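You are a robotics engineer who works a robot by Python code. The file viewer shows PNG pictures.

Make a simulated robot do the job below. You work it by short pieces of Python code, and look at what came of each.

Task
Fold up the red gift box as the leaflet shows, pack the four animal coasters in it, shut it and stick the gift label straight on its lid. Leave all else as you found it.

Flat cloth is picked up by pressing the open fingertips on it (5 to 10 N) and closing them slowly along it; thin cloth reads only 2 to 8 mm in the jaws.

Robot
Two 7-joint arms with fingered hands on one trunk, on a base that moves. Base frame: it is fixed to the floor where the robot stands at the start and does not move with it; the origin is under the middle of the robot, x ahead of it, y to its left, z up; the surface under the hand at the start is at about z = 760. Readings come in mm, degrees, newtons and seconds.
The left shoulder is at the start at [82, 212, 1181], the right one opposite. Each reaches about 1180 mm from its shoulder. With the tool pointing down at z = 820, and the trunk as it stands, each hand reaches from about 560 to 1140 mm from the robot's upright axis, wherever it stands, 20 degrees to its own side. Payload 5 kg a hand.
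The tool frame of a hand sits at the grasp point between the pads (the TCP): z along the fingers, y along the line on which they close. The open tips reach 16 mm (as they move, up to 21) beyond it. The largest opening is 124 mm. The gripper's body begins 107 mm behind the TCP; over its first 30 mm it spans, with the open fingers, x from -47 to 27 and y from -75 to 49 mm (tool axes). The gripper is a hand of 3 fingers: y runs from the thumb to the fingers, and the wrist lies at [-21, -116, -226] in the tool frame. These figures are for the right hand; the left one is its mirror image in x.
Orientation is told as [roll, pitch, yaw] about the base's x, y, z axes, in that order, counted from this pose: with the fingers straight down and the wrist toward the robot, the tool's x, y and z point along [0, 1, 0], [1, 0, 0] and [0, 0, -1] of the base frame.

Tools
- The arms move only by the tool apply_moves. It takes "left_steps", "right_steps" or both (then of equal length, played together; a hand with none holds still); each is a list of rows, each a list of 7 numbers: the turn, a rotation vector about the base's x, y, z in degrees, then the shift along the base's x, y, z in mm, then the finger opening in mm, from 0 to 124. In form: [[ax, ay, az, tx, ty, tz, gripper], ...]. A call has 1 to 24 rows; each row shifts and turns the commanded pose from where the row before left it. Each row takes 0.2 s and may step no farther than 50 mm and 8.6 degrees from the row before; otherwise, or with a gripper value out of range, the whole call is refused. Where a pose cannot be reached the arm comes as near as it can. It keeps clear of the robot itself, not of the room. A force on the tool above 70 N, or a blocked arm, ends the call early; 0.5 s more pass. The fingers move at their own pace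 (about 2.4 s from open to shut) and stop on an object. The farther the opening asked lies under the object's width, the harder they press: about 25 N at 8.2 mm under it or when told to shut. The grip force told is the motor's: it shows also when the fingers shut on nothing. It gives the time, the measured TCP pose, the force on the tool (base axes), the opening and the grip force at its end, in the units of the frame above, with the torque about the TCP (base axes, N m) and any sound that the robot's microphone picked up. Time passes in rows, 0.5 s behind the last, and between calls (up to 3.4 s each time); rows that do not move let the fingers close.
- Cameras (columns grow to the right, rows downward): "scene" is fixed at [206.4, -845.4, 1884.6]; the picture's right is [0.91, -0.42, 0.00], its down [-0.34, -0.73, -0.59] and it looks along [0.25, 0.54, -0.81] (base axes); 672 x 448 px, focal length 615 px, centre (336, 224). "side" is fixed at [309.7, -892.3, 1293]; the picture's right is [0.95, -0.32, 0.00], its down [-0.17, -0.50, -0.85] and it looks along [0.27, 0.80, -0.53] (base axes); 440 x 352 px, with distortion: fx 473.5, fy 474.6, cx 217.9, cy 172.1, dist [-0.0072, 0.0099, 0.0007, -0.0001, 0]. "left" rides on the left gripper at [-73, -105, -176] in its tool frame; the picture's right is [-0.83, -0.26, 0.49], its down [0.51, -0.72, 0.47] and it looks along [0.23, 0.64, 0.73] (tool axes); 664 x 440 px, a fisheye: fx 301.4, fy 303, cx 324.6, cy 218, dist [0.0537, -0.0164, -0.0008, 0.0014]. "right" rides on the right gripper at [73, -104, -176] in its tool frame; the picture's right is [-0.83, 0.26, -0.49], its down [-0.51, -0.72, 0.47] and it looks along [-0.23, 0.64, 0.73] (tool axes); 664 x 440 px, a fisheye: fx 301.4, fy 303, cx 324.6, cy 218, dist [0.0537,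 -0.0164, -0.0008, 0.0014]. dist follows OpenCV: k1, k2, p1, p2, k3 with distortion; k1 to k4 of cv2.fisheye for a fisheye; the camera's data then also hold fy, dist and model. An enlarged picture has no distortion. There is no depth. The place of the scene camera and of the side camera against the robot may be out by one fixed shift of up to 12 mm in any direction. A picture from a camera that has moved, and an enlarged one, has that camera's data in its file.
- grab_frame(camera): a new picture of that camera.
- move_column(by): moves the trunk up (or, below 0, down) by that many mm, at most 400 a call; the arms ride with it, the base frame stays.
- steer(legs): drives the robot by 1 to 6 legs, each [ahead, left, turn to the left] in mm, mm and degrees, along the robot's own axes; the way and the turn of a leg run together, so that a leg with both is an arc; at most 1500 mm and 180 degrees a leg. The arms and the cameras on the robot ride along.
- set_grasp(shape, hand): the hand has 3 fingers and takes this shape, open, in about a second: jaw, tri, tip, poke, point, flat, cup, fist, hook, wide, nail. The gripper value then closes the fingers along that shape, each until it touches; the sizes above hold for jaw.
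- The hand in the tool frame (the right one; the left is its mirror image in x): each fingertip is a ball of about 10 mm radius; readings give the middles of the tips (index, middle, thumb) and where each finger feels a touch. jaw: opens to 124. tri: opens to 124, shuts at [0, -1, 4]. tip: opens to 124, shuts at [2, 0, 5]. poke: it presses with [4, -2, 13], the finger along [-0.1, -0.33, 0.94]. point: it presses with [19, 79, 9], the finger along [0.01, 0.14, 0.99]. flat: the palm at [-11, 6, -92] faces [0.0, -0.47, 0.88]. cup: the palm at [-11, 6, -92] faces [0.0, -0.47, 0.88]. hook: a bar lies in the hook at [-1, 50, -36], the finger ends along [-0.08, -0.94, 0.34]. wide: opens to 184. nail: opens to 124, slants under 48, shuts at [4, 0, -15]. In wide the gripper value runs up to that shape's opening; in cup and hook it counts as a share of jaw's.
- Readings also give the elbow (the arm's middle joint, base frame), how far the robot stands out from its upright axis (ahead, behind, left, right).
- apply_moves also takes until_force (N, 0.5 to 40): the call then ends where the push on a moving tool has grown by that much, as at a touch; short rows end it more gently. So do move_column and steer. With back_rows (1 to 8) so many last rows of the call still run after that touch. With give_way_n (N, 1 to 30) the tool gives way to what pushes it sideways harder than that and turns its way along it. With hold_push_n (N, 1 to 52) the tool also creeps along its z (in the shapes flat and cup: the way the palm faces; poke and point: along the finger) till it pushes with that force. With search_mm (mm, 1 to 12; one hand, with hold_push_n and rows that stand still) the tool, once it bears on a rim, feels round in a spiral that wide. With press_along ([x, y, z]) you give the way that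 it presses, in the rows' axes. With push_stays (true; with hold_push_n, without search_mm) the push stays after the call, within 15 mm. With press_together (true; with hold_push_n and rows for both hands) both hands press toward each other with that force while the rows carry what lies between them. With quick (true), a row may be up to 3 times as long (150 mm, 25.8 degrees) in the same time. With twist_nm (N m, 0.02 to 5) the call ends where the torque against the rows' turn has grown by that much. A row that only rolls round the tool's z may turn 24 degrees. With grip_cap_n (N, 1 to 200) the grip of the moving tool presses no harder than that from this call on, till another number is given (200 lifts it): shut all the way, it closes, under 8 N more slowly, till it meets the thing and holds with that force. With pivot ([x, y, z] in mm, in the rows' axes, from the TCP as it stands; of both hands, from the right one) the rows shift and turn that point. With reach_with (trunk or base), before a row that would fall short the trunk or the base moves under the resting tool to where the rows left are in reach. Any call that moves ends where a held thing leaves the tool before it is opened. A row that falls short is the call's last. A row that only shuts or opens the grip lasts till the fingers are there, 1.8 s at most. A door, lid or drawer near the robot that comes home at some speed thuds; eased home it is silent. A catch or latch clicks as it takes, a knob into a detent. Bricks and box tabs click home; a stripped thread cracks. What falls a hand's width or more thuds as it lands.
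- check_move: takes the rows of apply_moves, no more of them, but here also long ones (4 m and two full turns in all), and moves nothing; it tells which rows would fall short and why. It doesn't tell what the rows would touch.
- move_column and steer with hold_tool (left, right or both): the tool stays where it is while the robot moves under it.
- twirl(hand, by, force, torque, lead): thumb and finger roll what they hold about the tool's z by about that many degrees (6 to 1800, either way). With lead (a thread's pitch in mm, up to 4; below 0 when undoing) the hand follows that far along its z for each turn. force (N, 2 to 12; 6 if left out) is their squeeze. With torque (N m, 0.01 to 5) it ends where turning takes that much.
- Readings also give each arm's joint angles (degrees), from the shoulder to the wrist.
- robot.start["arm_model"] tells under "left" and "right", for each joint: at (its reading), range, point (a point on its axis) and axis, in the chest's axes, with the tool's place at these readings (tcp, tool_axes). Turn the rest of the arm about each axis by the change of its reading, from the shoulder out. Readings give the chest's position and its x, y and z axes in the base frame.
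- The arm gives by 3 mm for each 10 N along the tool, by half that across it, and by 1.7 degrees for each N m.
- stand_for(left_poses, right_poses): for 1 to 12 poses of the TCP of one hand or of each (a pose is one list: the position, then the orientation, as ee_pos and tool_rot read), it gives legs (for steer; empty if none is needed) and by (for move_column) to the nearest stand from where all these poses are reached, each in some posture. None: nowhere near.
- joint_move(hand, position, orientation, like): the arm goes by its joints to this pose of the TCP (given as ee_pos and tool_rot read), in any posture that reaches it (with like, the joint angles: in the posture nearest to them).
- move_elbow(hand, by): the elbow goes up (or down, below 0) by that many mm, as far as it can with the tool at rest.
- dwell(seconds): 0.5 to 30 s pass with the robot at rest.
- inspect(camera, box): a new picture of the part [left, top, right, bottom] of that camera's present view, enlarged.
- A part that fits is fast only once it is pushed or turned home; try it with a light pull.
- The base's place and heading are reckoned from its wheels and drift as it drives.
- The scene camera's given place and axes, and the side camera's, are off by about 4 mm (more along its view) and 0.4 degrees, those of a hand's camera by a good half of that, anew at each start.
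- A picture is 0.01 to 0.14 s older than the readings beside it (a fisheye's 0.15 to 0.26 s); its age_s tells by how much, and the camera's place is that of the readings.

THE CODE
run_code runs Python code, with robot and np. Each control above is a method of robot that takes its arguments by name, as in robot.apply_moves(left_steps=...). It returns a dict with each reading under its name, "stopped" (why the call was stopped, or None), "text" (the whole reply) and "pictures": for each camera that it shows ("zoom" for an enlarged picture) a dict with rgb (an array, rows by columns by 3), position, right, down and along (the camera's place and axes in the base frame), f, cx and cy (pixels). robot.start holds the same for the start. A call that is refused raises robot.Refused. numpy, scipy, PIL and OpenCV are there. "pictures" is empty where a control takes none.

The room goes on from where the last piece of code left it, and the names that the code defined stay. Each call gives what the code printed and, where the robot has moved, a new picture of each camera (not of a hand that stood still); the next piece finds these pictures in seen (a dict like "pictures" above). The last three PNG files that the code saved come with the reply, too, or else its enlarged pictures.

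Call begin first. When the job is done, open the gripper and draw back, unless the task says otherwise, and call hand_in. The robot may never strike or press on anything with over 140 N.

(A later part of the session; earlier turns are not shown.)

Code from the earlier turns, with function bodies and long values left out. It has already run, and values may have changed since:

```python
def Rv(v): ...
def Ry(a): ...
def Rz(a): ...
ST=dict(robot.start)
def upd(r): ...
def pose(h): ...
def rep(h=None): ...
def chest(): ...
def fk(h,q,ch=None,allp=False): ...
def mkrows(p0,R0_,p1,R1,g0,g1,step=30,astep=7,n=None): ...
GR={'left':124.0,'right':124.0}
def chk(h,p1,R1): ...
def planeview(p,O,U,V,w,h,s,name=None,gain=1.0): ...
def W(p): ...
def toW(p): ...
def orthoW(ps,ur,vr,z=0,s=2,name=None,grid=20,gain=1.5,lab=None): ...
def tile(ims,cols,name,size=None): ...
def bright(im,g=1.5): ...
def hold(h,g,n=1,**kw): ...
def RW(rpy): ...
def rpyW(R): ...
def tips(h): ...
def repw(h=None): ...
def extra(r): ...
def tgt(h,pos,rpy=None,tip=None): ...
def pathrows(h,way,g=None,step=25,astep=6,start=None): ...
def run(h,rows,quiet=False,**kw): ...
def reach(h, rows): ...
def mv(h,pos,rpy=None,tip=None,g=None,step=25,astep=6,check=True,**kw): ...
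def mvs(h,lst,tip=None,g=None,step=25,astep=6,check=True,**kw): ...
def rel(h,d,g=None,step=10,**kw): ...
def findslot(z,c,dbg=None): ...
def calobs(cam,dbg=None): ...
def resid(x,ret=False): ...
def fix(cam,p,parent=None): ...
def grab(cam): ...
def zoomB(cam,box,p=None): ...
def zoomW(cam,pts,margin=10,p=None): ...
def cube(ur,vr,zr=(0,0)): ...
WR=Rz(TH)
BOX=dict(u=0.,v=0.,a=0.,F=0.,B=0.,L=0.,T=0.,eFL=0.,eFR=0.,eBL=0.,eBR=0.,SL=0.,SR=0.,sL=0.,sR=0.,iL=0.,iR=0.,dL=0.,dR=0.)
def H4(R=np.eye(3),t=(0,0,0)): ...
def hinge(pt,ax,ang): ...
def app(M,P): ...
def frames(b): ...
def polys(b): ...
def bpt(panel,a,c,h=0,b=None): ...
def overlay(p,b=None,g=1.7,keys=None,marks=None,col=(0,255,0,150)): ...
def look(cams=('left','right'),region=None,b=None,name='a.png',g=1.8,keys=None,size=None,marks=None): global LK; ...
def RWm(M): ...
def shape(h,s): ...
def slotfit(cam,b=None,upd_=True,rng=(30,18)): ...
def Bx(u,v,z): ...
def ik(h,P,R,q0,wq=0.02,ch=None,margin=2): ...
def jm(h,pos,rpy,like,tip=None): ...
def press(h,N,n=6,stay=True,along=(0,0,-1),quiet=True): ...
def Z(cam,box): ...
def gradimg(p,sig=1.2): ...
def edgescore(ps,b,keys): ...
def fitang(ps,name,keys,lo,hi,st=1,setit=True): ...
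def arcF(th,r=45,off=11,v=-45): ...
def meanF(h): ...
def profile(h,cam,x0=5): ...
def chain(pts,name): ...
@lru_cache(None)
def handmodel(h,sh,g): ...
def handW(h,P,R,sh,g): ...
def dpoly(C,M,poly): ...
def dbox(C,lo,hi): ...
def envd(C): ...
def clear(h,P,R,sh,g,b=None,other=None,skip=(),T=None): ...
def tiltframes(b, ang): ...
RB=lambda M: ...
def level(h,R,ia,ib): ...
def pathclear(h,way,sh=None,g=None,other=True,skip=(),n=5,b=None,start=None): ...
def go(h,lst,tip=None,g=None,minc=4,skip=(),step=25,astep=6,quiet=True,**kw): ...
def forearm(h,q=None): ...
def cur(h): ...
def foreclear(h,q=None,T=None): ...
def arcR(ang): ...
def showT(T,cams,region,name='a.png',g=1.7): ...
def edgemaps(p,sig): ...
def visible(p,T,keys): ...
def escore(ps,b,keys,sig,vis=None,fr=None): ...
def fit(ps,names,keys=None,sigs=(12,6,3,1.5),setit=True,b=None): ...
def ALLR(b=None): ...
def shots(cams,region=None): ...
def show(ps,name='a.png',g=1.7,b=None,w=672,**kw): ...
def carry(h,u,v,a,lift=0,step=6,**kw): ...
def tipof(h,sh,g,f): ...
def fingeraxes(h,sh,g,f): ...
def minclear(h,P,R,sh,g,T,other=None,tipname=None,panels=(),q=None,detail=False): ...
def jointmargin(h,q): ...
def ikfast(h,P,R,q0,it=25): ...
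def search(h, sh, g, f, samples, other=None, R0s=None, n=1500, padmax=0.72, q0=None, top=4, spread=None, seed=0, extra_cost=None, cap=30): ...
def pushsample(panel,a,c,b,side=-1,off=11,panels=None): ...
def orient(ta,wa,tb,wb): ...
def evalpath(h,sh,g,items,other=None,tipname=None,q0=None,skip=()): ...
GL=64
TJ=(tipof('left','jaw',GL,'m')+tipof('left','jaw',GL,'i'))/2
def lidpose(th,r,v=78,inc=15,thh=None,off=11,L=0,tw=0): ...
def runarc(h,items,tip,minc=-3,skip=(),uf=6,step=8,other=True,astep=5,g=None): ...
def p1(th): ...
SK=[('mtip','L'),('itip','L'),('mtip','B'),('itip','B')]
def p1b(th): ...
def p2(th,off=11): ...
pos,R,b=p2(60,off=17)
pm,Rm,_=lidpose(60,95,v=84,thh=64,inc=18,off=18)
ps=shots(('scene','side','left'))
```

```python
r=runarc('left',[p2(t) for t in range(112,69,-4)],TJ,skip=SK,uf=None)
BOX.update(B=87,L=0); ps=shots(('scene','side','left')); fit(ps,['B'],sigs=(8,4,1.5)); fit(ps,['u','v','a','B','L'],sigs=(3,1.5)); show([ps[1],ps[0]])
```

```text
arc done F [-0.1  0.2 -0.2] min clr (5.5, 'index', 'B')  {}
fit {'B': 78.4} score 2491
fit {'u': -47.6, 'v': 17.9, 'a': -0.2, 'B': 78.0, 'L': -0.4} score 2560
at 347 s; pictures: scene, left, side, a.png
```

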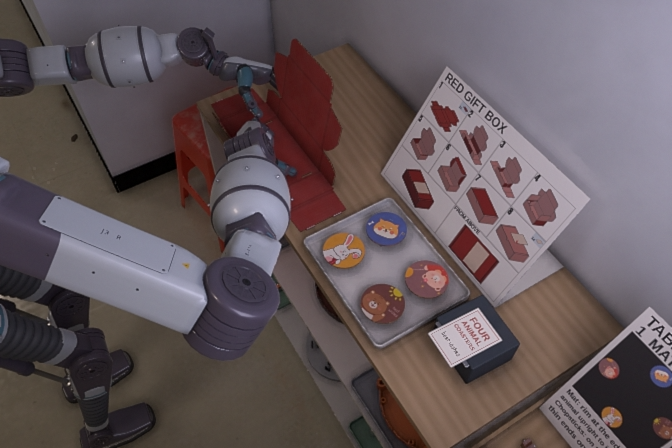

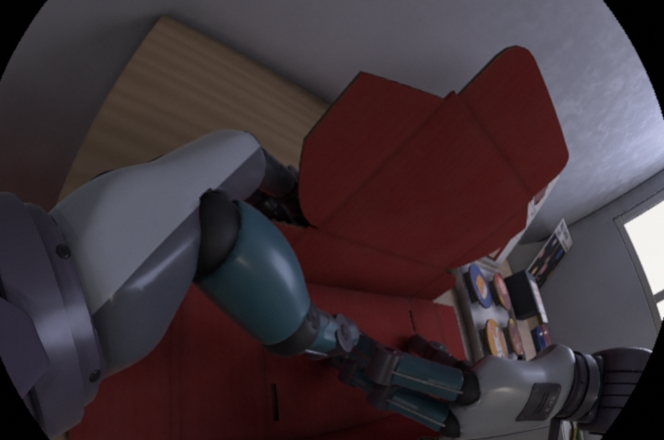

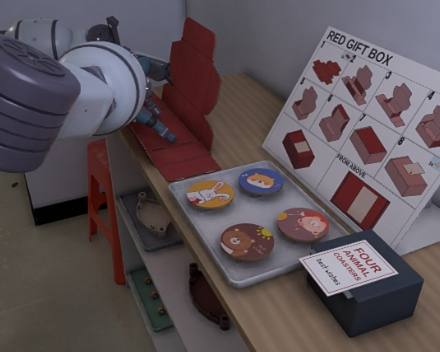

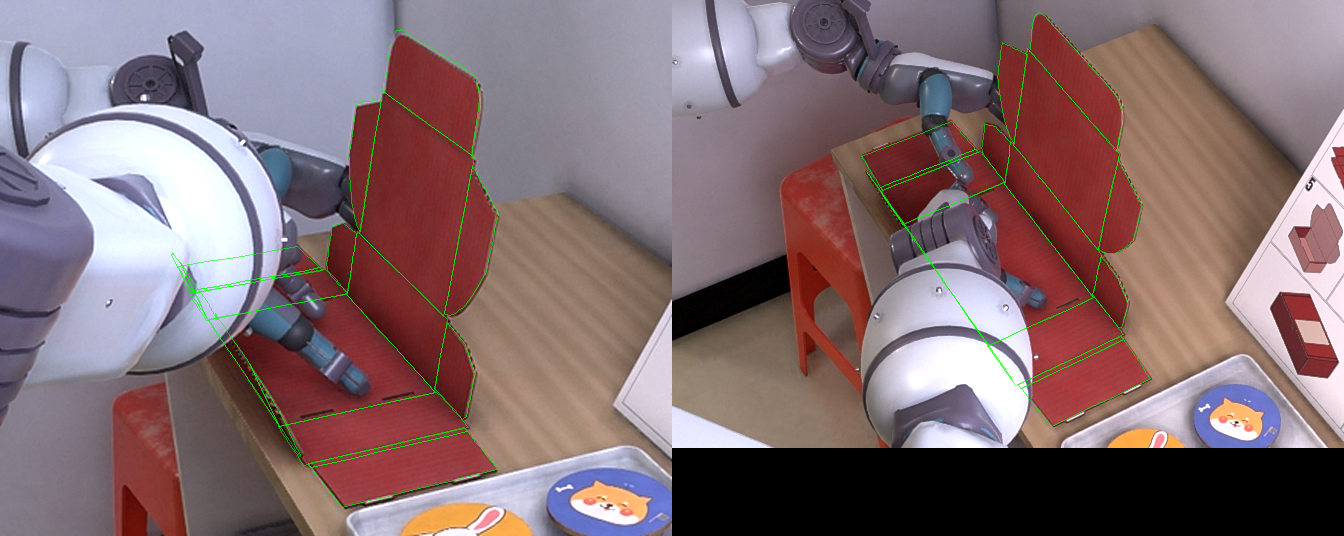

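```python
r=runarc('left',[p2(t) for t in range(76,109,4)],TJ,skip=SK,uf=8)
for t in (112,116,120,124,127):
    r=runarc('left',[p2(t)],TJ,skip=SK+[('*','other')],uf=4,step=2)
    BOX.update(B=t-2,L=0); ps=shots(('side','left')); fit(ps,['B'],sigs=(6,3,1.5))
    if r['stopped'] or np.linalg.norm(ST['left_force'])>9: break
repw(); slotfit('left',upd_=False); show(ps)
```

```text
arc done F [ 3.6  0.2 -0.2] min clr (5.6, 'index', 'B')  {}
arc done F [ 4.7 -0.7 -0.4] min clr (8.9, 'mtip', 'eBL')  {}
fit {'B': 113.7} score 1527
arc done F [ 4.1 -0.5  0.7] min clr (8.8, 'mtip', 'eBL')  {}
fit {'B': 119.0} score 1468
arc done F [ 4.4 -0.3  0.5] min clr (8.6, 'mtip', 'eBL')  {}
fit {'B': 121.6} score 1420
arc done F [ 6.8 -0.   2.7] min clr (8.3, 'mtip', 'eBL')  {}
fit {'B': 122.7} score 1506
arc done F [ 8.3 -2.1  3.8] min clr (8.1, 'mtip', 'eBL')  {}
fit {'B': 122.8} score 1427
left W [-39.8 106.2  40.4] rpy [-69.9 -15.9  -0.1] F [ 8.7 -2.4  3.7] w 64.7 ff 0.0 jaw 
   tips [[-1.2, 97.2, 58.0], [5.1, 106.8, 35.0], [-80.0, 102.1, 27.7]] elb [-602.  384.  110.] q [ 21  20  -8  88 104 -40 -22]
right W [-49.4  -1.2  17.5] rpy [-35.4  -3.2  90. ] F [-5.9  0.3 17.5] w 105.0 ff 0.8 jaw 
   tips [[-51.8, 60.8, 13.2], [-33.3, 59.6, 26.1], [-43.1, -64.2, 15.6]] elb [-368. -499.  338.] q [ 73  41 -89 104  37 -25 -21]
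left slots found 0 []
at 358 s; pictures: scene, left, side, a.png
```

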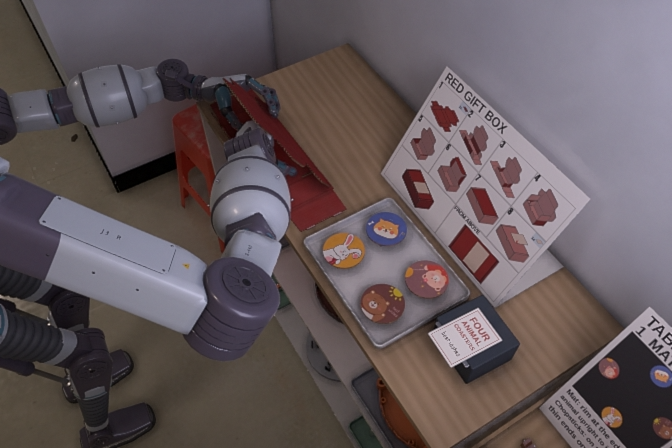

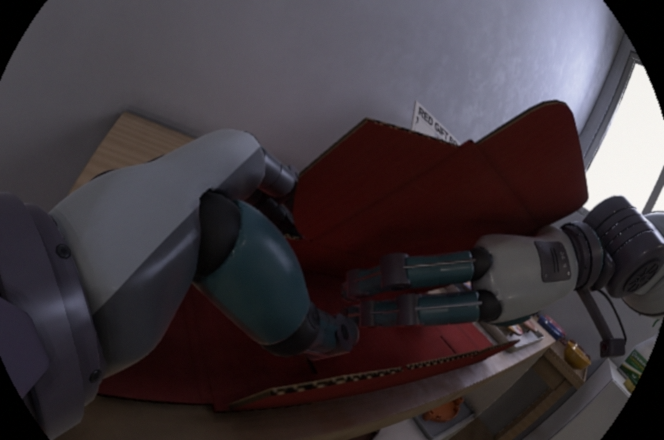

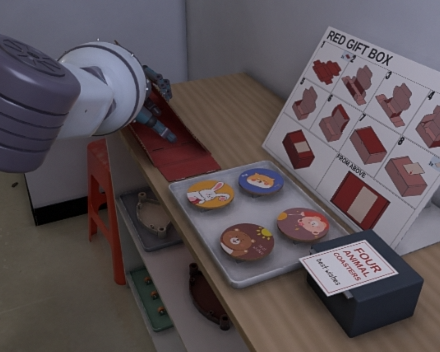

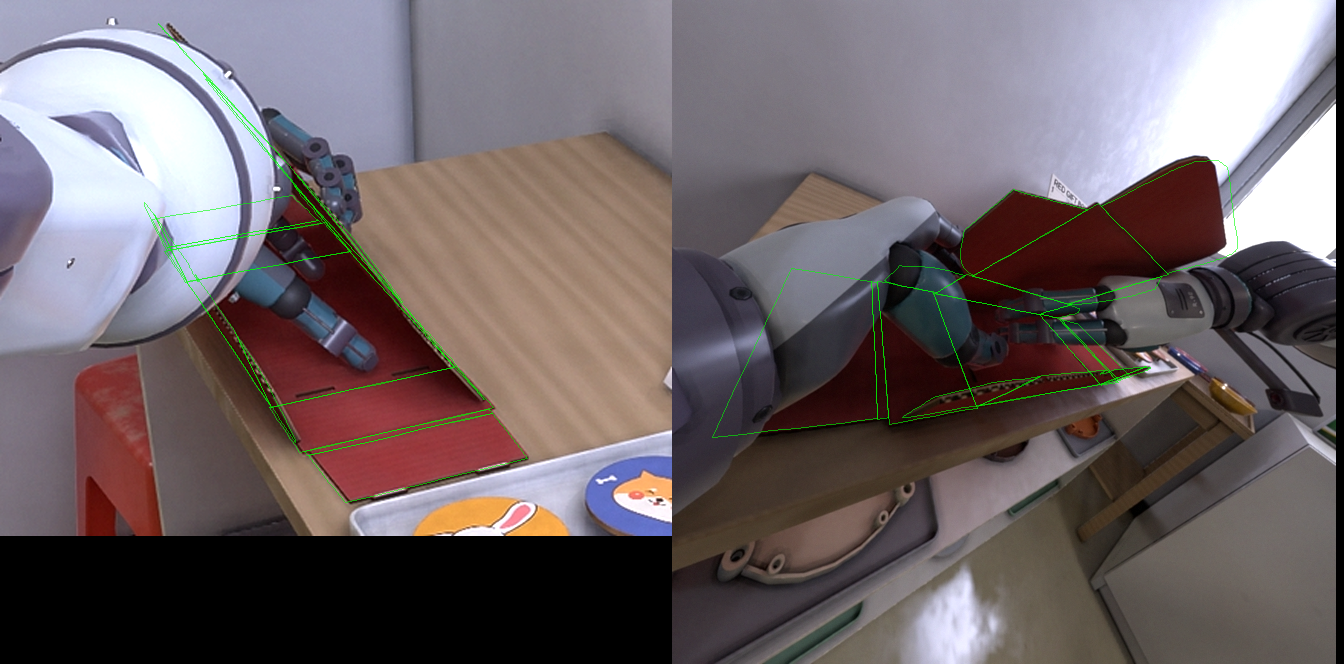

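```python
r=runarc('left',[p2(t) for t in range(124,73,-4)],TJ,skip=SK+[('*','other')],uf=None)
BOX.update(B=85,L=0); ps=shots(('scene','side','left')); fit(ps,['B'],sigs=(8,4,1.5)); fit(ps,['u','v','a','B','L','T','F'],sigs=(3,1.5)); show([ps[1],ps[0]])
```

```text
arc done F [ 0.5 -0.7  0.2] min clr (5.6, 'index', 'B')  {}
fit {'B': 113.7} score 2318
fit {'u': -47.6, 'v': 17.6, 'a': 0.3, 'B': 115.7, 'L': -2.9, 'T': 0.1, 'F': 71.7} score 2349
at 362 s; pictures: scene, left, side, a.png
```

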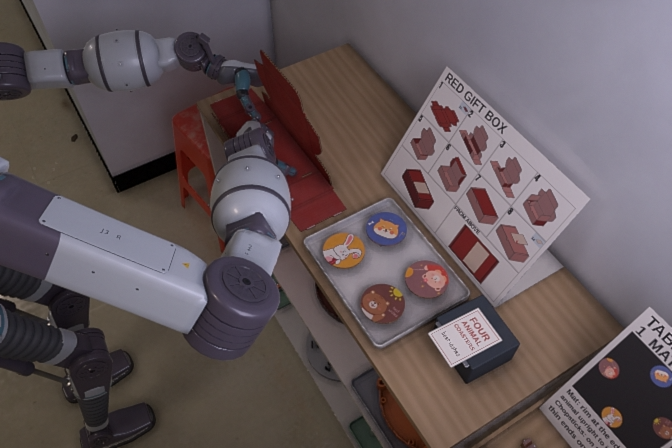

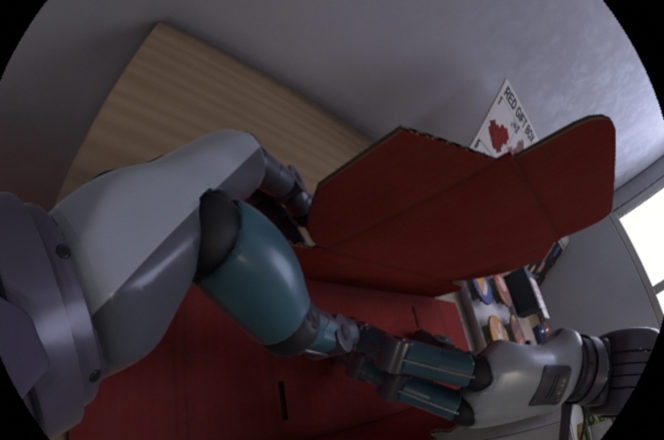

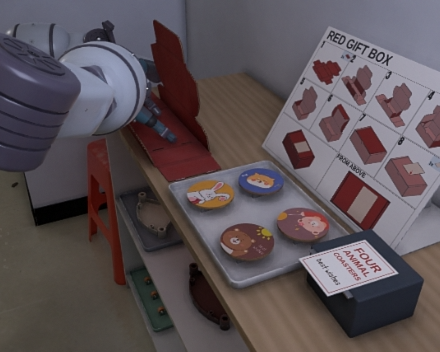

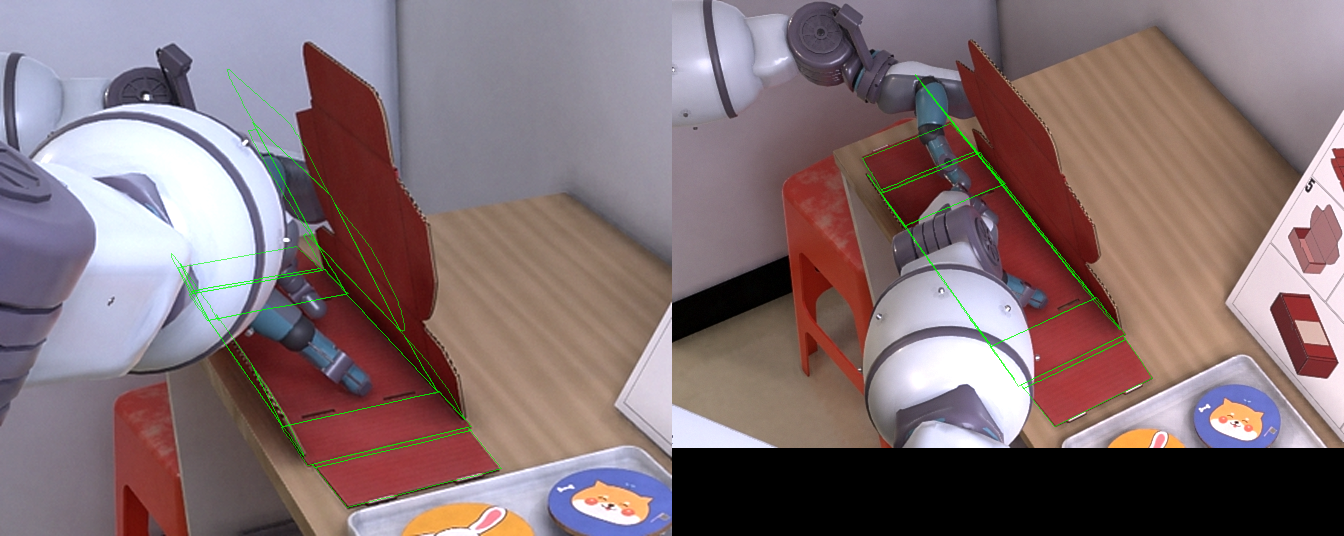

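```python
def scan(ps,name,keys,lo,hi,st=1,sig=1.5,setit=True):
    A=np.arange(lo,hi+.01,st); sc=[]
    for i,a in enumerate(A):
        b={**BOX,name:float(a)}
        if i%4==0: T=frames(b); vis=[visible(p,T,keys) for p in ps]
        sc.append(escore(ps,b,keys,sig,vis))
    sc=np.array(sc); pk=[i for i in range(len(A)) if sc[i]==sc[max(0,i-3):i+4].max()]; pk.sort(key=lambda i:-sc[i])
    print(name,[(float(A[i]),round(float(sc[i]))) for i in pk[:3]],'med',round(float(np.median(sc))))
    if setit: BOX[name]=float(A[pk[0]])
BOX.update(L=0,T=0); LIDK=['B','L','T','dL','dR','eBL','eBR']
scan(ps,'B',LIDK,80,105); fit(ps,['u','v','a','B','L','T','F'],sigs=(2,1.5)); show([ps[1],ps[2]])
```

```text
B [(98.0, 1309)] med 644
fit {'u': -47.8, 'v': 17.9, 'a': 0.2, 'B': 98.6, 'L': -1.3, 'T': 1.8, 'F': 71.9} score 2583
at 362 s; pictures: a.png
```

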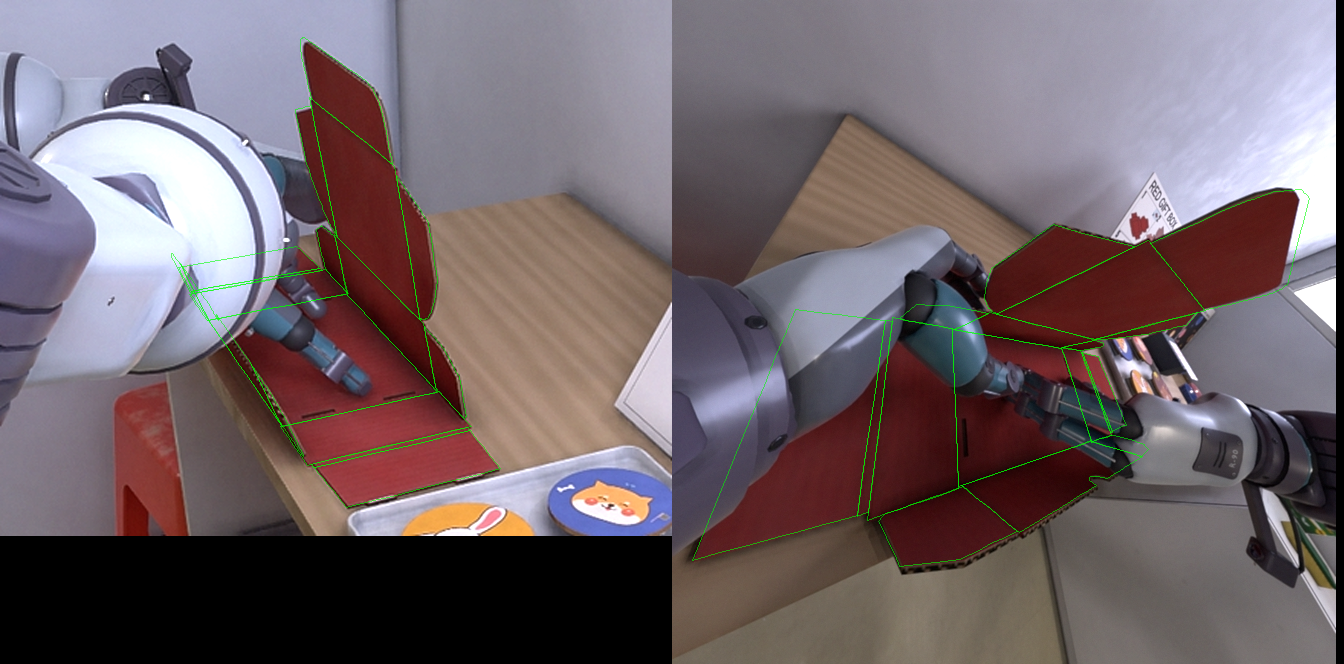

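```python
p,R=pose('left'); zd=WR.T@R[:,2]
go('left',[(toW(p)-zd*130,R)],step=15,minc=2); repw('left')
TT=tipof('left','jaw',GL,'t')
def pF(th,r=44,v=80,inc=20,off=11,thh=None):
    b={**BOX,'F':th}; M=frames(b)['F']; pos=app(M,[-66.7-r,v,-off]); M2=frames({**BOX,'F':float(np.interp(th,[60,90,120],[80,88,98])) if thh is None else thh})['F']
    rad,side,nrm=-M2[:3,0],M2[:3,1],M2[:3,2]
    return pos,orient([0,0,1],-side*np.cos(np.radians(inc))-rad*np.sin(np.radians(inc)),[0,1,0],nrm),b
for tilt,uu,vv in((14,15,-30),(18,18,-30),(18,22,-30),(22,22,-30)):
    Rh,th_=level('right',RB(Ry(-tilt)@Rz(90)),0,2); PP=tgt('right',Bx(uu,vv,12),Rh,th_)
    print(tilt,uu,clear('right',*PP,'jaw',105,b={**BOX,'F':122},skip=[('*','base'),('*','table'),('ttip','SR')])[:4])
Rh,th_=level('right',RB(Ry(-18)@Rz(90)),0,2); PP=tgt('right',Bx(20,-30,12),Rh,th_); OTH=handW('right',*PP,'jaw',105)
evalpath('left','jaw',GL,[(t,tgt('left',*pF(t)[:2],TT),pF(t)[2]) for t in(70,90,105,122)],OTH)
```

```text
left W [  3.9 227.1  90.4] rpy [-70.1  10.4  -0.4] F [0.6 0.3 0.2] w 63.6 ff 0.0 jaw 
   tips [[46.3, 217.9, 89.1], [41.8, 227.4, 65.6], [-37.7, 223.2, 96.8]] elb [-533.  503.  194.] q [ 31  38 -15  85  99 -49  18]
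14 15 [(14.1, 'index', 'F'), (16.7, 'flange', 'dR'), (17.9, 'flange', 'L'), (19.5, 'flange', 'T')]
18 18 [(13.6, 'index', 'F'), (19.3, 'mtip', 'B'), (19.9, 'thumb', 'F'), (20.3, 'middle', 'B')]
18 22 [(15.3, 'mtip', 'B'), (16.4, 'middle', 'B'), (17.3, 'index', 'F'), (18.6, 'middle', 'L')]
22 22 [(13.3, 'index', 'F'), (15.4, 'mtip', 'B'), (17.6, 'middle', 'B'), (18.4, 'thumb', 'F')]
70 e0 [ 15  27 -12  98  97 -34  -4] [(-2.6, 'thumb', 'eFL'), (-0.3, 'ttip', 'F'), (0.6, 'thumb', 'F'), (8.5, 'ttip', 'eFL')] (115, 'table')
90 e0 [ 18  29 -15  98  93 -34   7] [(-0.3, 'ttip', 'F'), (1.9, 'thumb', 'eFL'), (3.2, 'thumb', 'F'), (9.2, 'ttip', 'eFL')] (108, 'table')
105 e0 [ 21  31 -18  97  90 -35  15] [(-0.3, 'ttip', 'F'), (3.5, 'middle', 'eBL'), (4.7, 'thumb', 'F'), (4.7, 'thumb', 'eFL')] (103, 'table')
122 e0 [ 24  31 -20  95  87 -37  22] [(-6.9, 'middle', 'eBL'), (-3.6, 'index', 'eBL'), (-0.3, 'ttip', 'F'), (-0.1, 'index', 'B')] (95, 'table')
at 364 s; pictures: scene, left, side
```

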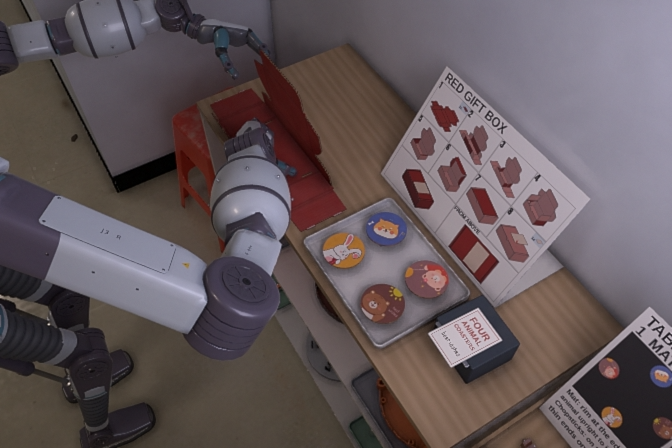

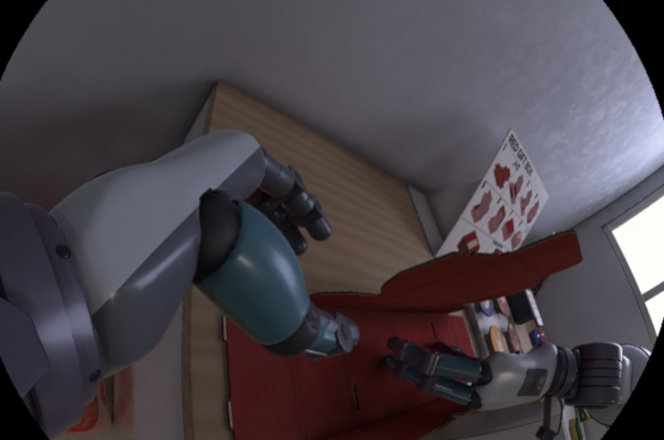

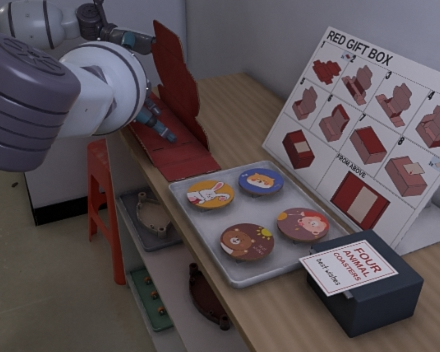

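```python
def seat(h,pos,R,ia,ib,N=18,lift=25,via=(),minc=3):
    Rh,t=level(h,R,ia,ib); pos=np.array(pos,float)
    go(h,[(np.array(p),Rh if r is None else r) for p,r in via]+[(pos+[0,0,lift],Rh),(pos+[0,0,8],Rh)],tip=t,minc=minc,step=12,skip=[(a,k) for a in('ttip','itip','mtip') for k in('base','table')])
    rel(h,[0,0,-14],step=2,until_force=3,quiet=True); press(h,N); repw(h)
rel('right',[0,0,15],step=4,quiet=True)
seat('right',Bx(19,-28,12.5),RB(Ry(-17)@Rz(90)),0,2,lift=14)
GL=24; hold('left',GL,2); TT=tipof('left','jaw',GL,'t')
pos,R,b=pF(72,off=18); zd=WR.T@R[:,2]
go('left',[(pos-zd*140+[0,0,15],R),(pos-zd*110,R),(pos,R)],tip=TT,step=12,minc=1); 
SKF=[('ttip','F')]
r=runarc('left',[pF(t) for t in range(72,121,4)],TT,skip=SKF,uf=7,minc=-1); repw('left')
REGF=cube((-160,-40),(-160,200),(0,65))
BOX['F']=118; ps=shots(('scene','side','left'),REGF); scan(ps,'F',['F','eFL','eFR'],100,135); 
r=runarc('left',[pF(t) for t in range(116,71,-4)],TT,skip=SKF,uf=None,minc=-1,step=4)
ps=shots(('scene','side','left'),REGF); scan(ps,'F',['F','eFL','eFR'],70,110); show([ps[1],ps[2]])
```

```text
right W [-26.2  -7.4  19.6] rpy [-16.8  -1.4  90.4] F [-2.2 -1.9 16.9] w 104.0 ff 0.2 jaw 
   tips [[-32.8, 54.6, 14.0], [-10.3, 54.8, 20.5], [-24.5, -71.2, 14.5]] elb [-299. -465.  408.] q [  88   36 -101   93   85  -28  -45]
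arc done F [-4.4  0.2 -0.3] min clr (6.2, 'thumb', 'F')  {}
left W [-81.5 101.5  43. ] rpy [-69.6   7.9  -0. ] F [-4.2 -0.1 -0.1] w 23.8 ff 0.1 jaw 
   tips [[-60.3, 93.3, 46.6], [-62.1, 101.8, 24.6], [-104.4, 98.2, 44.9]] elb [-605.  463.  153.] q [ 21  32 -18  98  86 -37  23]
F [(116.0, 369), (104.0, 265), (135.0, 238)] med 262
arc done F [0.1 0.2 0.5] min clr (6.2, 'thumb', 'F')  {}
F [(84.0, 419), (70.0, 329)] med 245
at 385 s; pictures: scene, right, left, side, a.png
```

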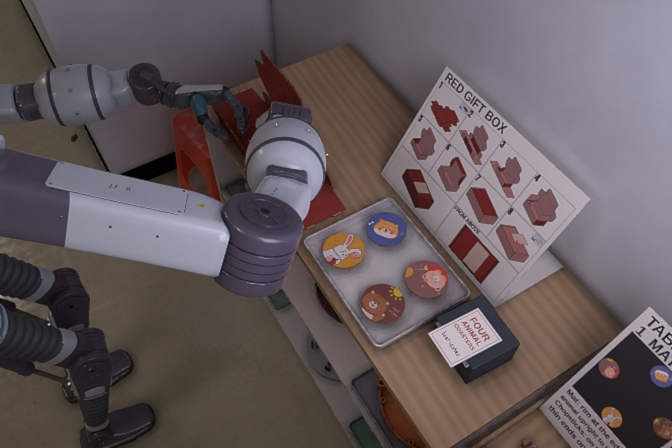

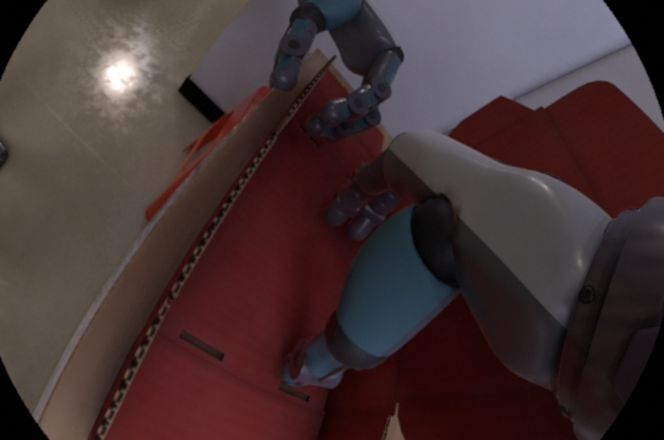

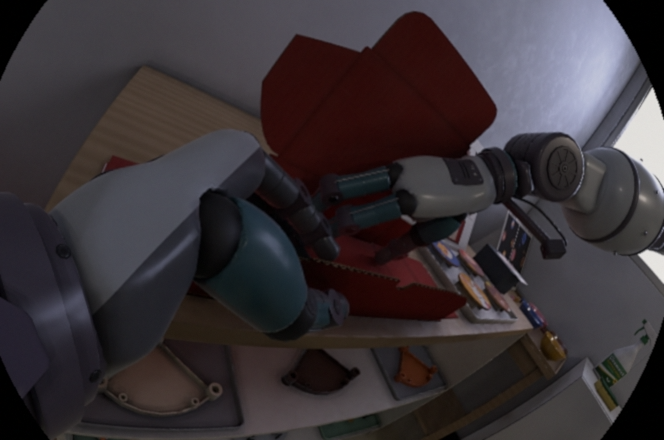

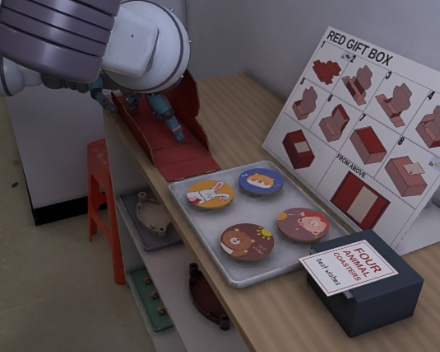

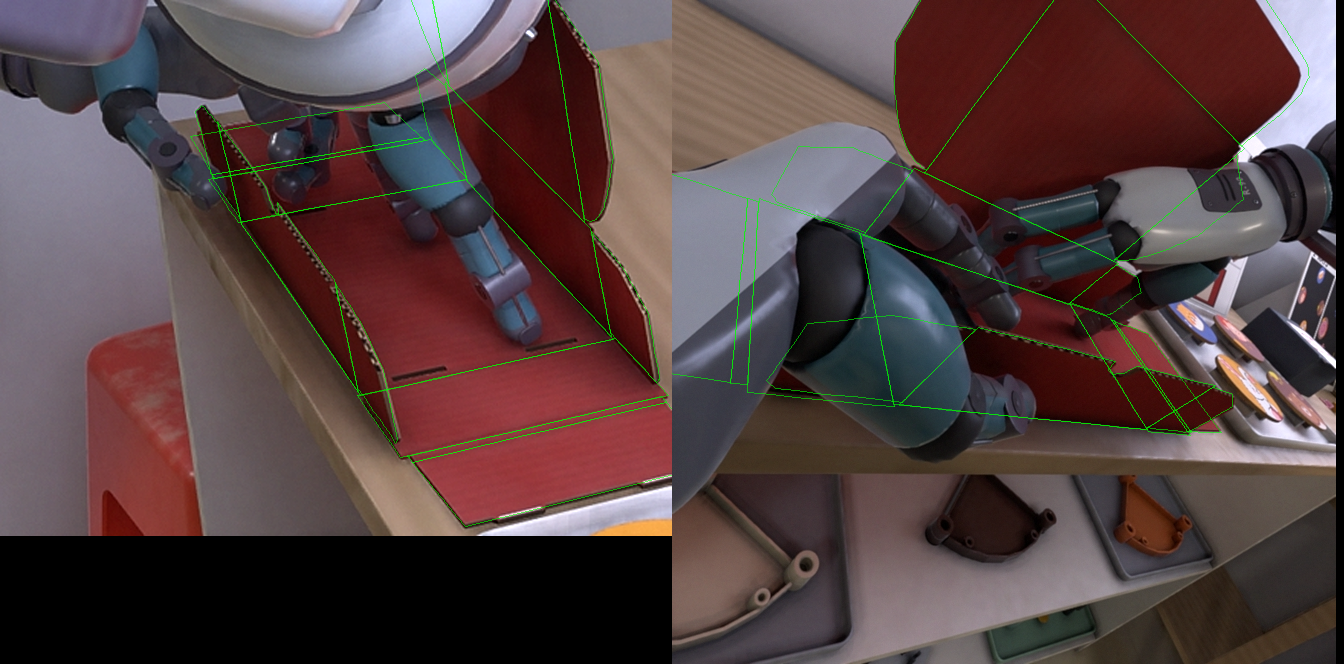

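```python
r=runarc('left',[pF(t) for t in list(range(80,126,4))+[128]],TT,skip=SKF,uf=7,minc=-1); repw('left')
BOX['F']=124; ps=shots(('side','left','right'),REGF); scan(ps,'F',['F','eFL','eFR'],112,135); 
r=runarc('left',[pF(t) for t in range(124,75,-4)],TT,skip=SKF,uf=None,minc=-1,step=4)
ps=shots(('side','left','right'),REGF); scan(ps,'F',['F','eFL','eFR'],78,110); show([ps[0],ps[2]])
```

```text
arc done F [-5.   0.5  0.6] min clr (7.1, 'thumb', 'F')  {}
left W [-76.3 104.   39.5] rpy [-69.8   8.1   0.2] F [-6.   1.2  0.4] w 22.2 ff 0.0 jaw 
   tips [[-55.0, 96.0, 43.0], [-56.9, 104.3, 21.0], [-99.0, 100.0, 41.7]] elb [-602.  460.  149.] q [ 21  32 -18  97  86 -38  23]
F [(125.0, 471)] med 387
arc done F [-0.1  0.2  0.1] min clr (6.6, 'thumb', 'F')  {}
F [(92.0, 533), (80.0, 436)] med 413
at 392 s; pictures: scene, left, side, a.png
```

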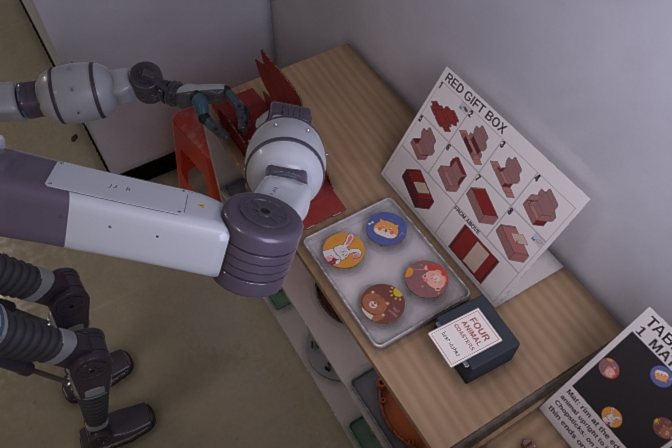

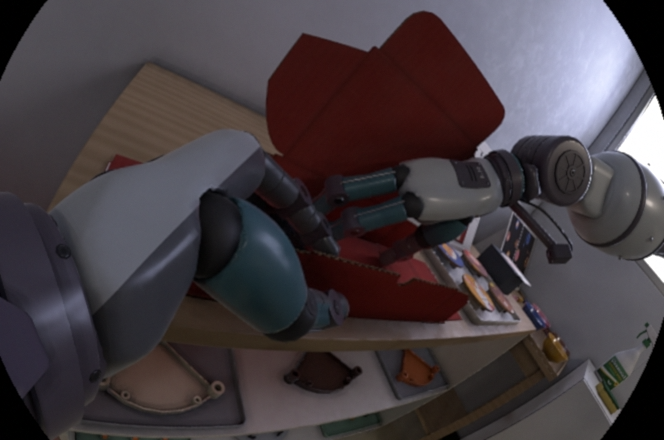

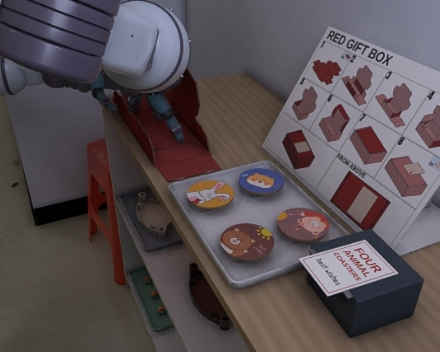

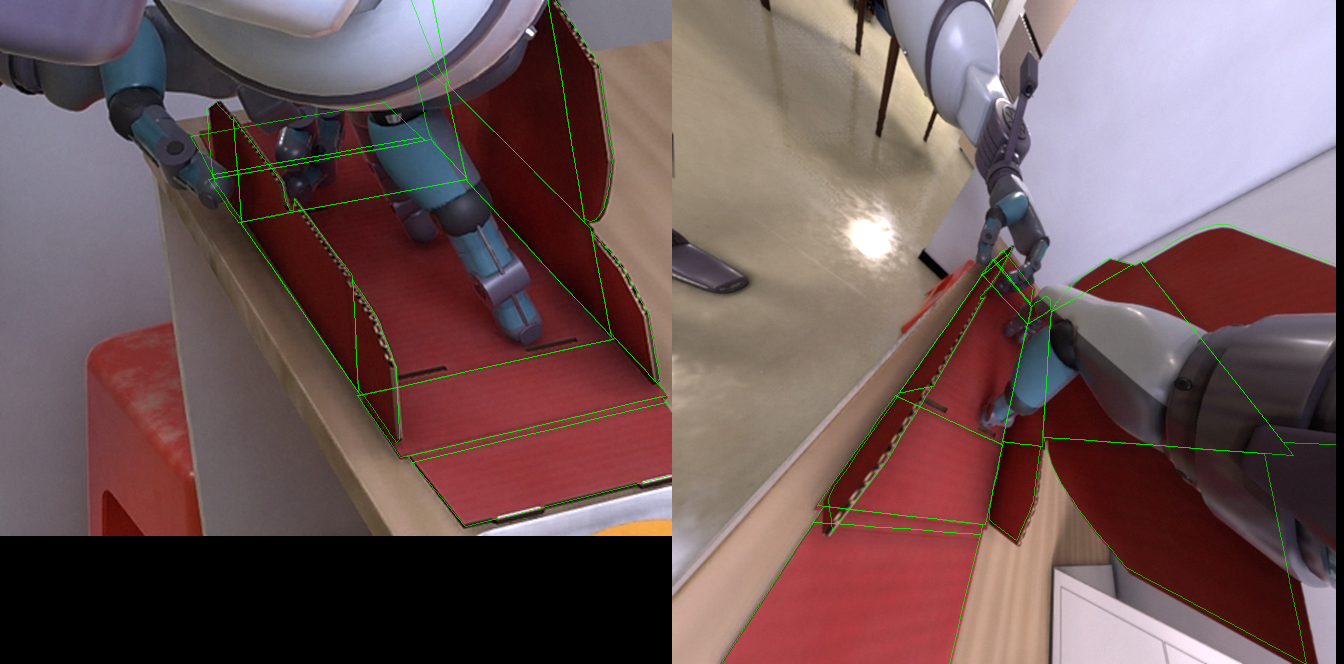

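```python
print({k:round(v,1) for k,v in BOX.items()})
p,R=pose('left'); zd=WR.T@R[:,2]
go('left',[(toW(p)-zd*130+[5,0,0],R)],step=15,minc=1); repw()
TP={h:tipof(h,'point',0,'i') for h in('left','right')}
PD=np.array([0.01,0.42,0.9]); PD/=np.linalg.norm(PD)   # line of the stretched index, knuckle to tip
def earpose(h,which,phi,inc=42,yaw=20,roll=0,r=42,z=32,off=11.5,b0=None):
    s=1 if h=='left' else -1; n='e'+which+('L' if s>0 else 'R'); f=-1 if which=='F' else 1
    b={**(b0 or BOX),n:phi}; pos=app(frames(b)[n],[f*(66.7+z),s*(105+r),-off])
    d=Rz(BOX['a'])@np.array([-f*np.sin(np.radians(yaw))*np.cos(np.radians(inc)),-s*np.cos(np.radians(yaw))*np.cos(np.radians(inc)),-np.sin(np.radians(inc))])
    R=orient([0,0.14,0.99],d,[0,1,0],Rv(d*roll*s)@np.array([0,0,1.]))
    return pos,R,b
OTH=cur('right')
for which in 'FB':
  for inc,yaw,roll in((50,20,0),(50,0,0),(50,10,30),(50,10,-30),(60,10,0)):
    w=[];qs=[];q=ST['left_joint angles']
    for phi in(-15,0,30,60,90,125):
        pos,R,b=earpose('left',which,phi,inc,yaw,roll); PR=tgt('left',pos,R,TP['left']); q,e=ikfast('left',*PR,q); qs.append((round(e),round(jointmargin('left',q))))
        b['e'+which+'L']=max(phi,0); w+=[(*c,phi) for c in clear('left',*PR,'point',0,b=b,other=OTH,skip=[('itip','e'+which+'L')])[:2]]
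    print(which,inc,yaw,roll,sorted(w)[:3],qs[1],qs[-1])
```

```text
{'u': -47.8, 'v': 17.9, 'a': 0.2, 'F': 92.0, 'B': 98.6, 'L': -1.3, 'T': 1.8, 'eFL': 0.0, 'eFR': 0.0, 'eBL': 0.0, 'eBR': 0.0, 'SL': 0.0, 'SR': 0.0, 'sL': 0.0, 'sR': 0.0, 'iL': 0.0, 'iR': 0.0, 'dL': 0.2, 'dR': -0.5}
left W [-113.1  222.    86.8] rpy [-70.1  -5.7   0.5] F [-0.2 -0.3 -0.4] w 23.1 ff 0.1 jaw 
   tips [[-93.2, 214.0, 95.3], [-89.9, 222.3, 73.5], [-136.6, 219.2, 82.9]] elb [-674.  491.  166.] q [ 10  35  -2 100 106 -42  -4]
right W [-25.6  -7.8  18.4] rpy [-16.9  -1.3  90.2] F [-0.3 -1.  17.5] w 105.0 ff 0.0 jaw 
   tips [[-32.2, 54.7, 12.7], [-9.4, 54.4, 19.2], [-24.2, -70.1, 13.1]] elb [-299. -469.  411.] q [  88   36 -101   93   83  -28  -44]
F 50 20 0 [(2.2, 'index', 'eFL', 0), (6.2, 'index', 'eFL', 125), (7.1, 'index', 'eFL', 30)] (0, 49) (0, 51)
F 50 0 0 [(-2.2, 'index', 'eFL', 0), (4.0, 'index', 'eFL', 30), (7.9, 'index', 'eFL', -15)] (0, 31) (0, 34)
F 50 10 30 [(-2.3, 'index', 'eFL', 0), (3.5, 'index', 'eFL', 30), (7.7, 'index', 'eFL', 60)] (0, 26) (0, 30)
F 50 10 -30 [(2.6, 'index', 'eFL', 0), (5.8, 'index', 'eFL', 125), (7.4, 'index', 'eFL', 30)] (0, 46) (0, 50)
F 60 10 0 [(0.2, 'index', 'eFL', 0), (4.9, 'index', 'eFL', 30), (6.6, 'index', 'eFL', 125)] (0, 43) (0, 44)
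B 50 20 0 [(4.1, 'index', 'eBL', 125), (4.7, 'index', 'eBL', 0), (7.8, 'thumb', 'iL', 90)] (155, 2) (1189, 2)
B 50 0 0 [(1.1, 'index', 'eBL', 0), (6.3, 'index', 'eBL', 30), (6.8, 'middle', 'iL', 90)] (0, 26) (0, 33)
B 50 10 30 [(3.6, 'index', 'eBL', 125), (4.9, 'index', 'eBL', 0), (8.6, 'index', 'eBL', 90)] (196, 2) (1272, 2)
B 50 10 -30 [(0.7, 'index', 'eBL', 0), (2.5, 'middle', 'iL', 90), (2.7, 'middle', 'iL', 125)] (0, 33) (0, 39)
B 60 10 0 [(3.0, 'index', 'eBL', 0), (4.7, 'index', 'eBL', 125), (7.2, 'index', 'eBL', 30)] (0, 22) (0, 29)
at 395 s; pictures: scene, left, side
```

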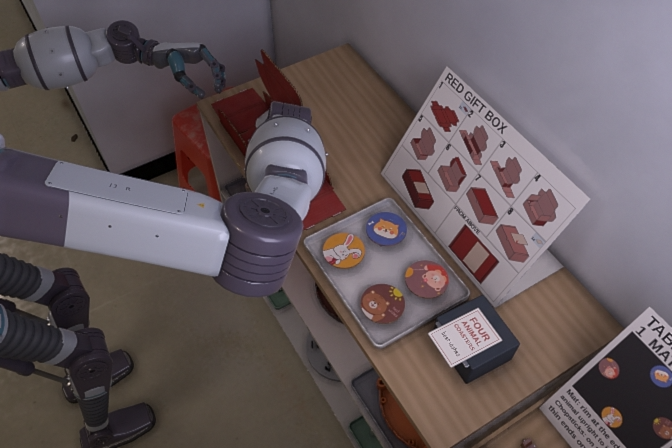

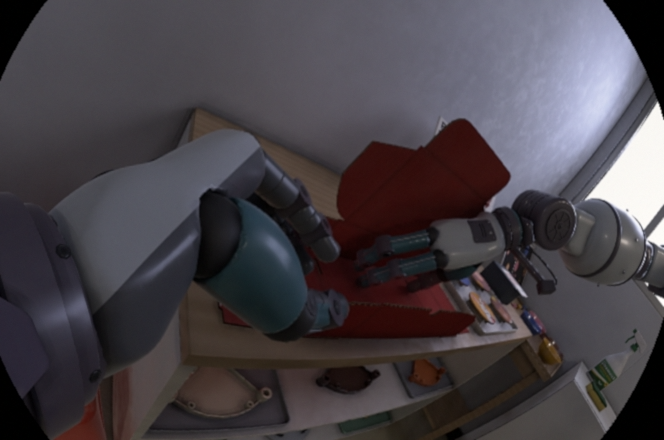

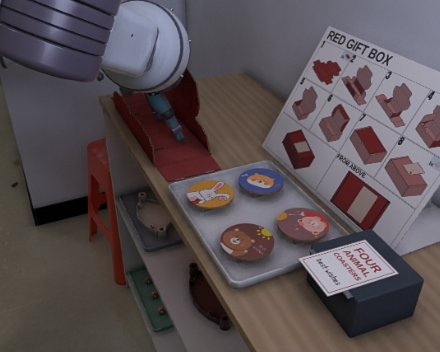

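```python
rel('left',[0,10,40],quiet=True,step=20); shape('left','point'); print(ST['left_fingertips'])
def tipnow(h,i=0): return np.array(ST[h+'_fingertips'][i],float)
def foldear(h,which,peak,ori,start=-14,back=72,b0=None,approach=True,pre=()):
    n='e'+which+('L' if h=='left' else 'R'); tp=TP[h]; E=lambda phi,**k: earpose(h,which,phi,*ori,b0=b0,**k)
    pos,R,b=E(start); d=WR.T@R@np.array([0,.14,.99]); s=1 if h=='left' else -1
    if approach: go(h,list(pre)+[(pos-d*75+[0,s*10,10],R),(pos,R)],tip=tp,step=15,minc=3)
    print('tip',tipnow(h)); sk=[('itip',n),('index',n)]
    r=runarc(h,[E(t) for t in list(np.arange(start+8,peak-3,8))+[peak]],tp,skip=sk,uf=5,minc=1); F=np.array(ST[h+'_force'])@WR
    BOX[n]=peak; reg=bpt('base',0,0)+cube((-80,80),(s*60,s*170),(0,65)); cams=('left','right','side') if s<0 else ('left','right')
    ps=shots(cams,reg); scan(ps,n,[n],peak-18,peak+15)
    runarc(h,[E(t) for t in np.arange(peak-6,back-1,-6)],tp,skip=sk,uf=None,minc=1,step=5)
    ps=shots(cams,reg); scan(ps,n,[n],back,115); return ps
pos,R,b=earpose('left','F',-14,50,20,-15)
ps=foldear('left','F',120,(50,20,-15),pre=[(pos+[-20,70,90],R)]); show(ps,g=2.0)
```

```text
[[-18.8, 79.8, -1.0], [13.8, -9.0, -66.1], [-24.1, 40.5, -33.1]]
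tip [-19.2  78.7   0. ]
arc done F [0.8 0.5 0. ] min clr (7.9, 'middle', 'iL')  {}
eFL [(116.0, 46)] med 37
arc done F [-0.2 -0.   0.3] min clr (7.9, 'middle', 'iL')  {}
eFL [(88.0, 37), (108.0, 27), (104.0, 26)] med 27
at 410 s; pictures: scene, left, side, a.png
```

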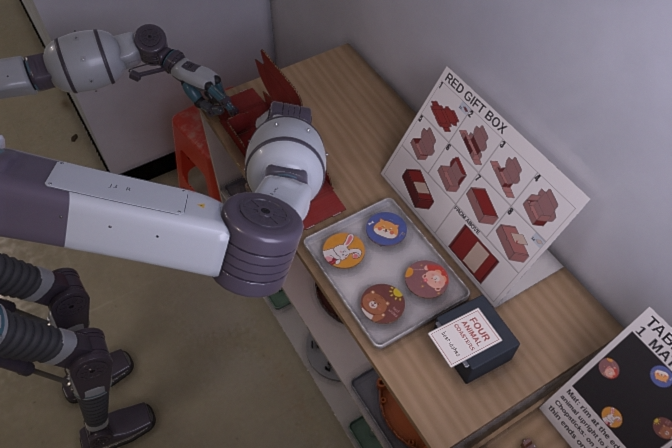

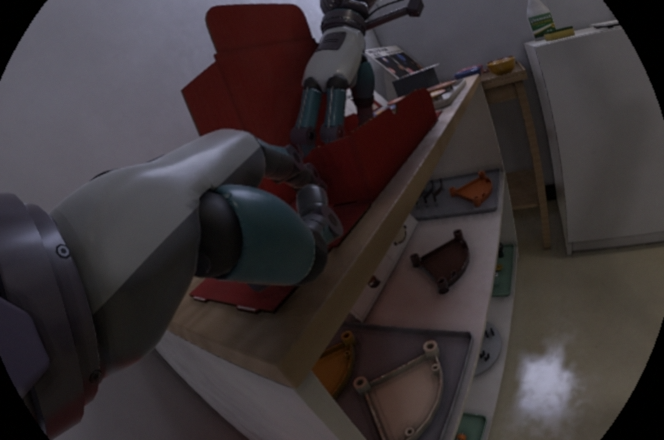

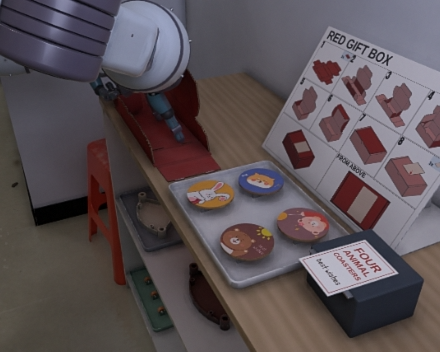

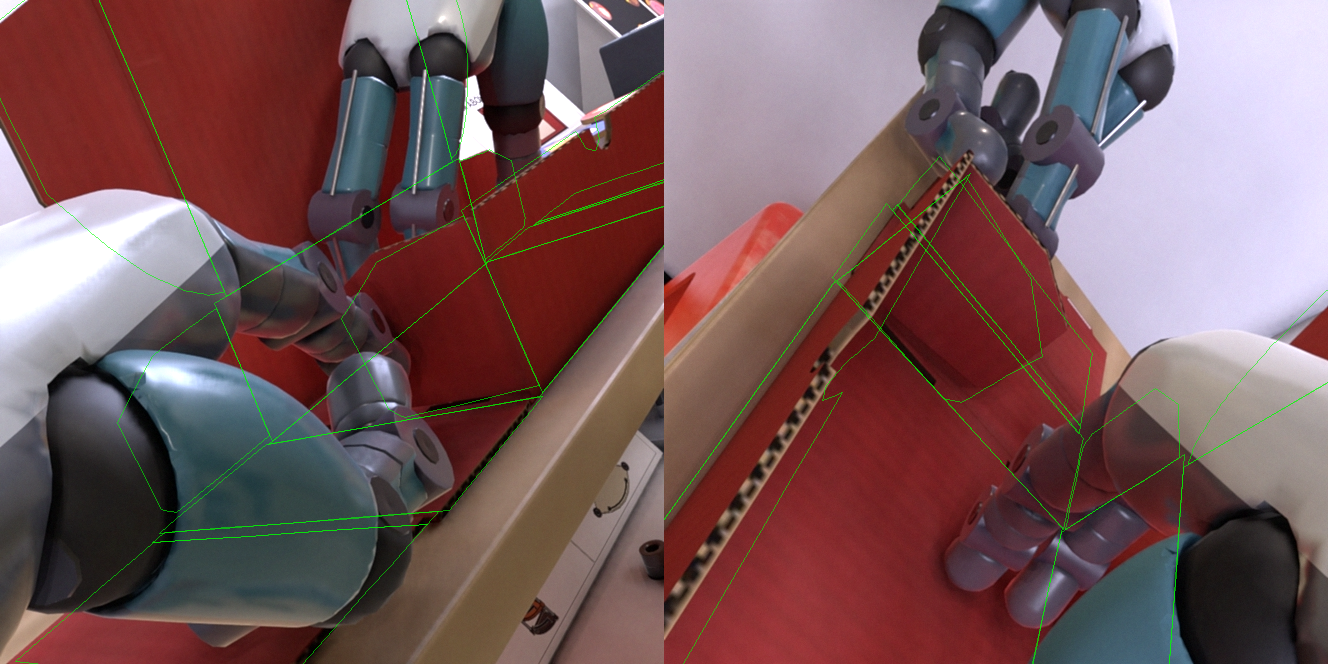

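```python
BOX['eFL']=82.
p,R=pose('left'); d=WR.T@R@np.array([0,.14,.99]); rel('left',-d*70+[0,20,0],quiet=True,step=15)
ob=(56,3,0); b0={**BOX,'B':95}
pos,R,b=earpose('left','B',-16,*ob,b0=b0)
ps=foldear('left','B',124,ob,start=-16,b0=b0,pre=[(Bx(20,235,110),R),(pos+[0,85,80],R)])
p,R=pose('left'); d=WR.T@R@np.array([0,.14,.99]); rel('left',-d*70+[0,20,0],quiet=True,step=15)
go('left',[([0,235,150],[0,20,-80])]); repw('left')
ps=shots(('left','right'),Bx(0,110,0)+cube((-80,80),(-50,70),(0,65)))
fit(ps[:1],['u','v','a'],keys=['base','SL','sL','iL'],sigs=(4,2),setit=False)
scan(ps[:1],'eFL',['eFL'],60,110); scan(ps[:1],'eBL',['eBL'],60,110); show(ps,g=2.0)
```

```text
tip [-18.8  78.1  -0.1]
arc done F [2.5 0.3 1.4] min clr (7.2, 'middle', 'dL') stopped in row 7 (left hand): the force on the tool changed  {}
eBL [(115.0, 18), (136.0, 15), (106.0, 13)] med 12
arc done F [1.3 1.5 0.6] min clr (10.7, 'middle', 'dL')  {}
eBL [(115.0, 6), (75.0, 4), (103.0, 3)] med 3
Traceback (most recent call last):
  File "code67", line 7, in <module>
    go('left',[([0,235,150],[0,20,-80])]); repw('left')
    ~~^^^^^^^^^^^^^^^^^^^^^^^^^^^^^^^^^^^
  File "code42", line 18, in go
    if c[0][0]<minc: raise RuntimeError('clearance '+str(c))
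                     ^^^^^^^^^^^^^^^^^^^^^^^^^^^^^^^^^^^^^^^
RuntimeError: clearance [(-12.9, 'index', 'dL'), (-3.9, 'itip', 'dL'), (4.9, 'ttip', 'dL'), (22.1, 'thumb', 'dL'), (27.9, 'middle', 'dL')]
at 427 s; pictures: scene, right, left, side, a.png
```

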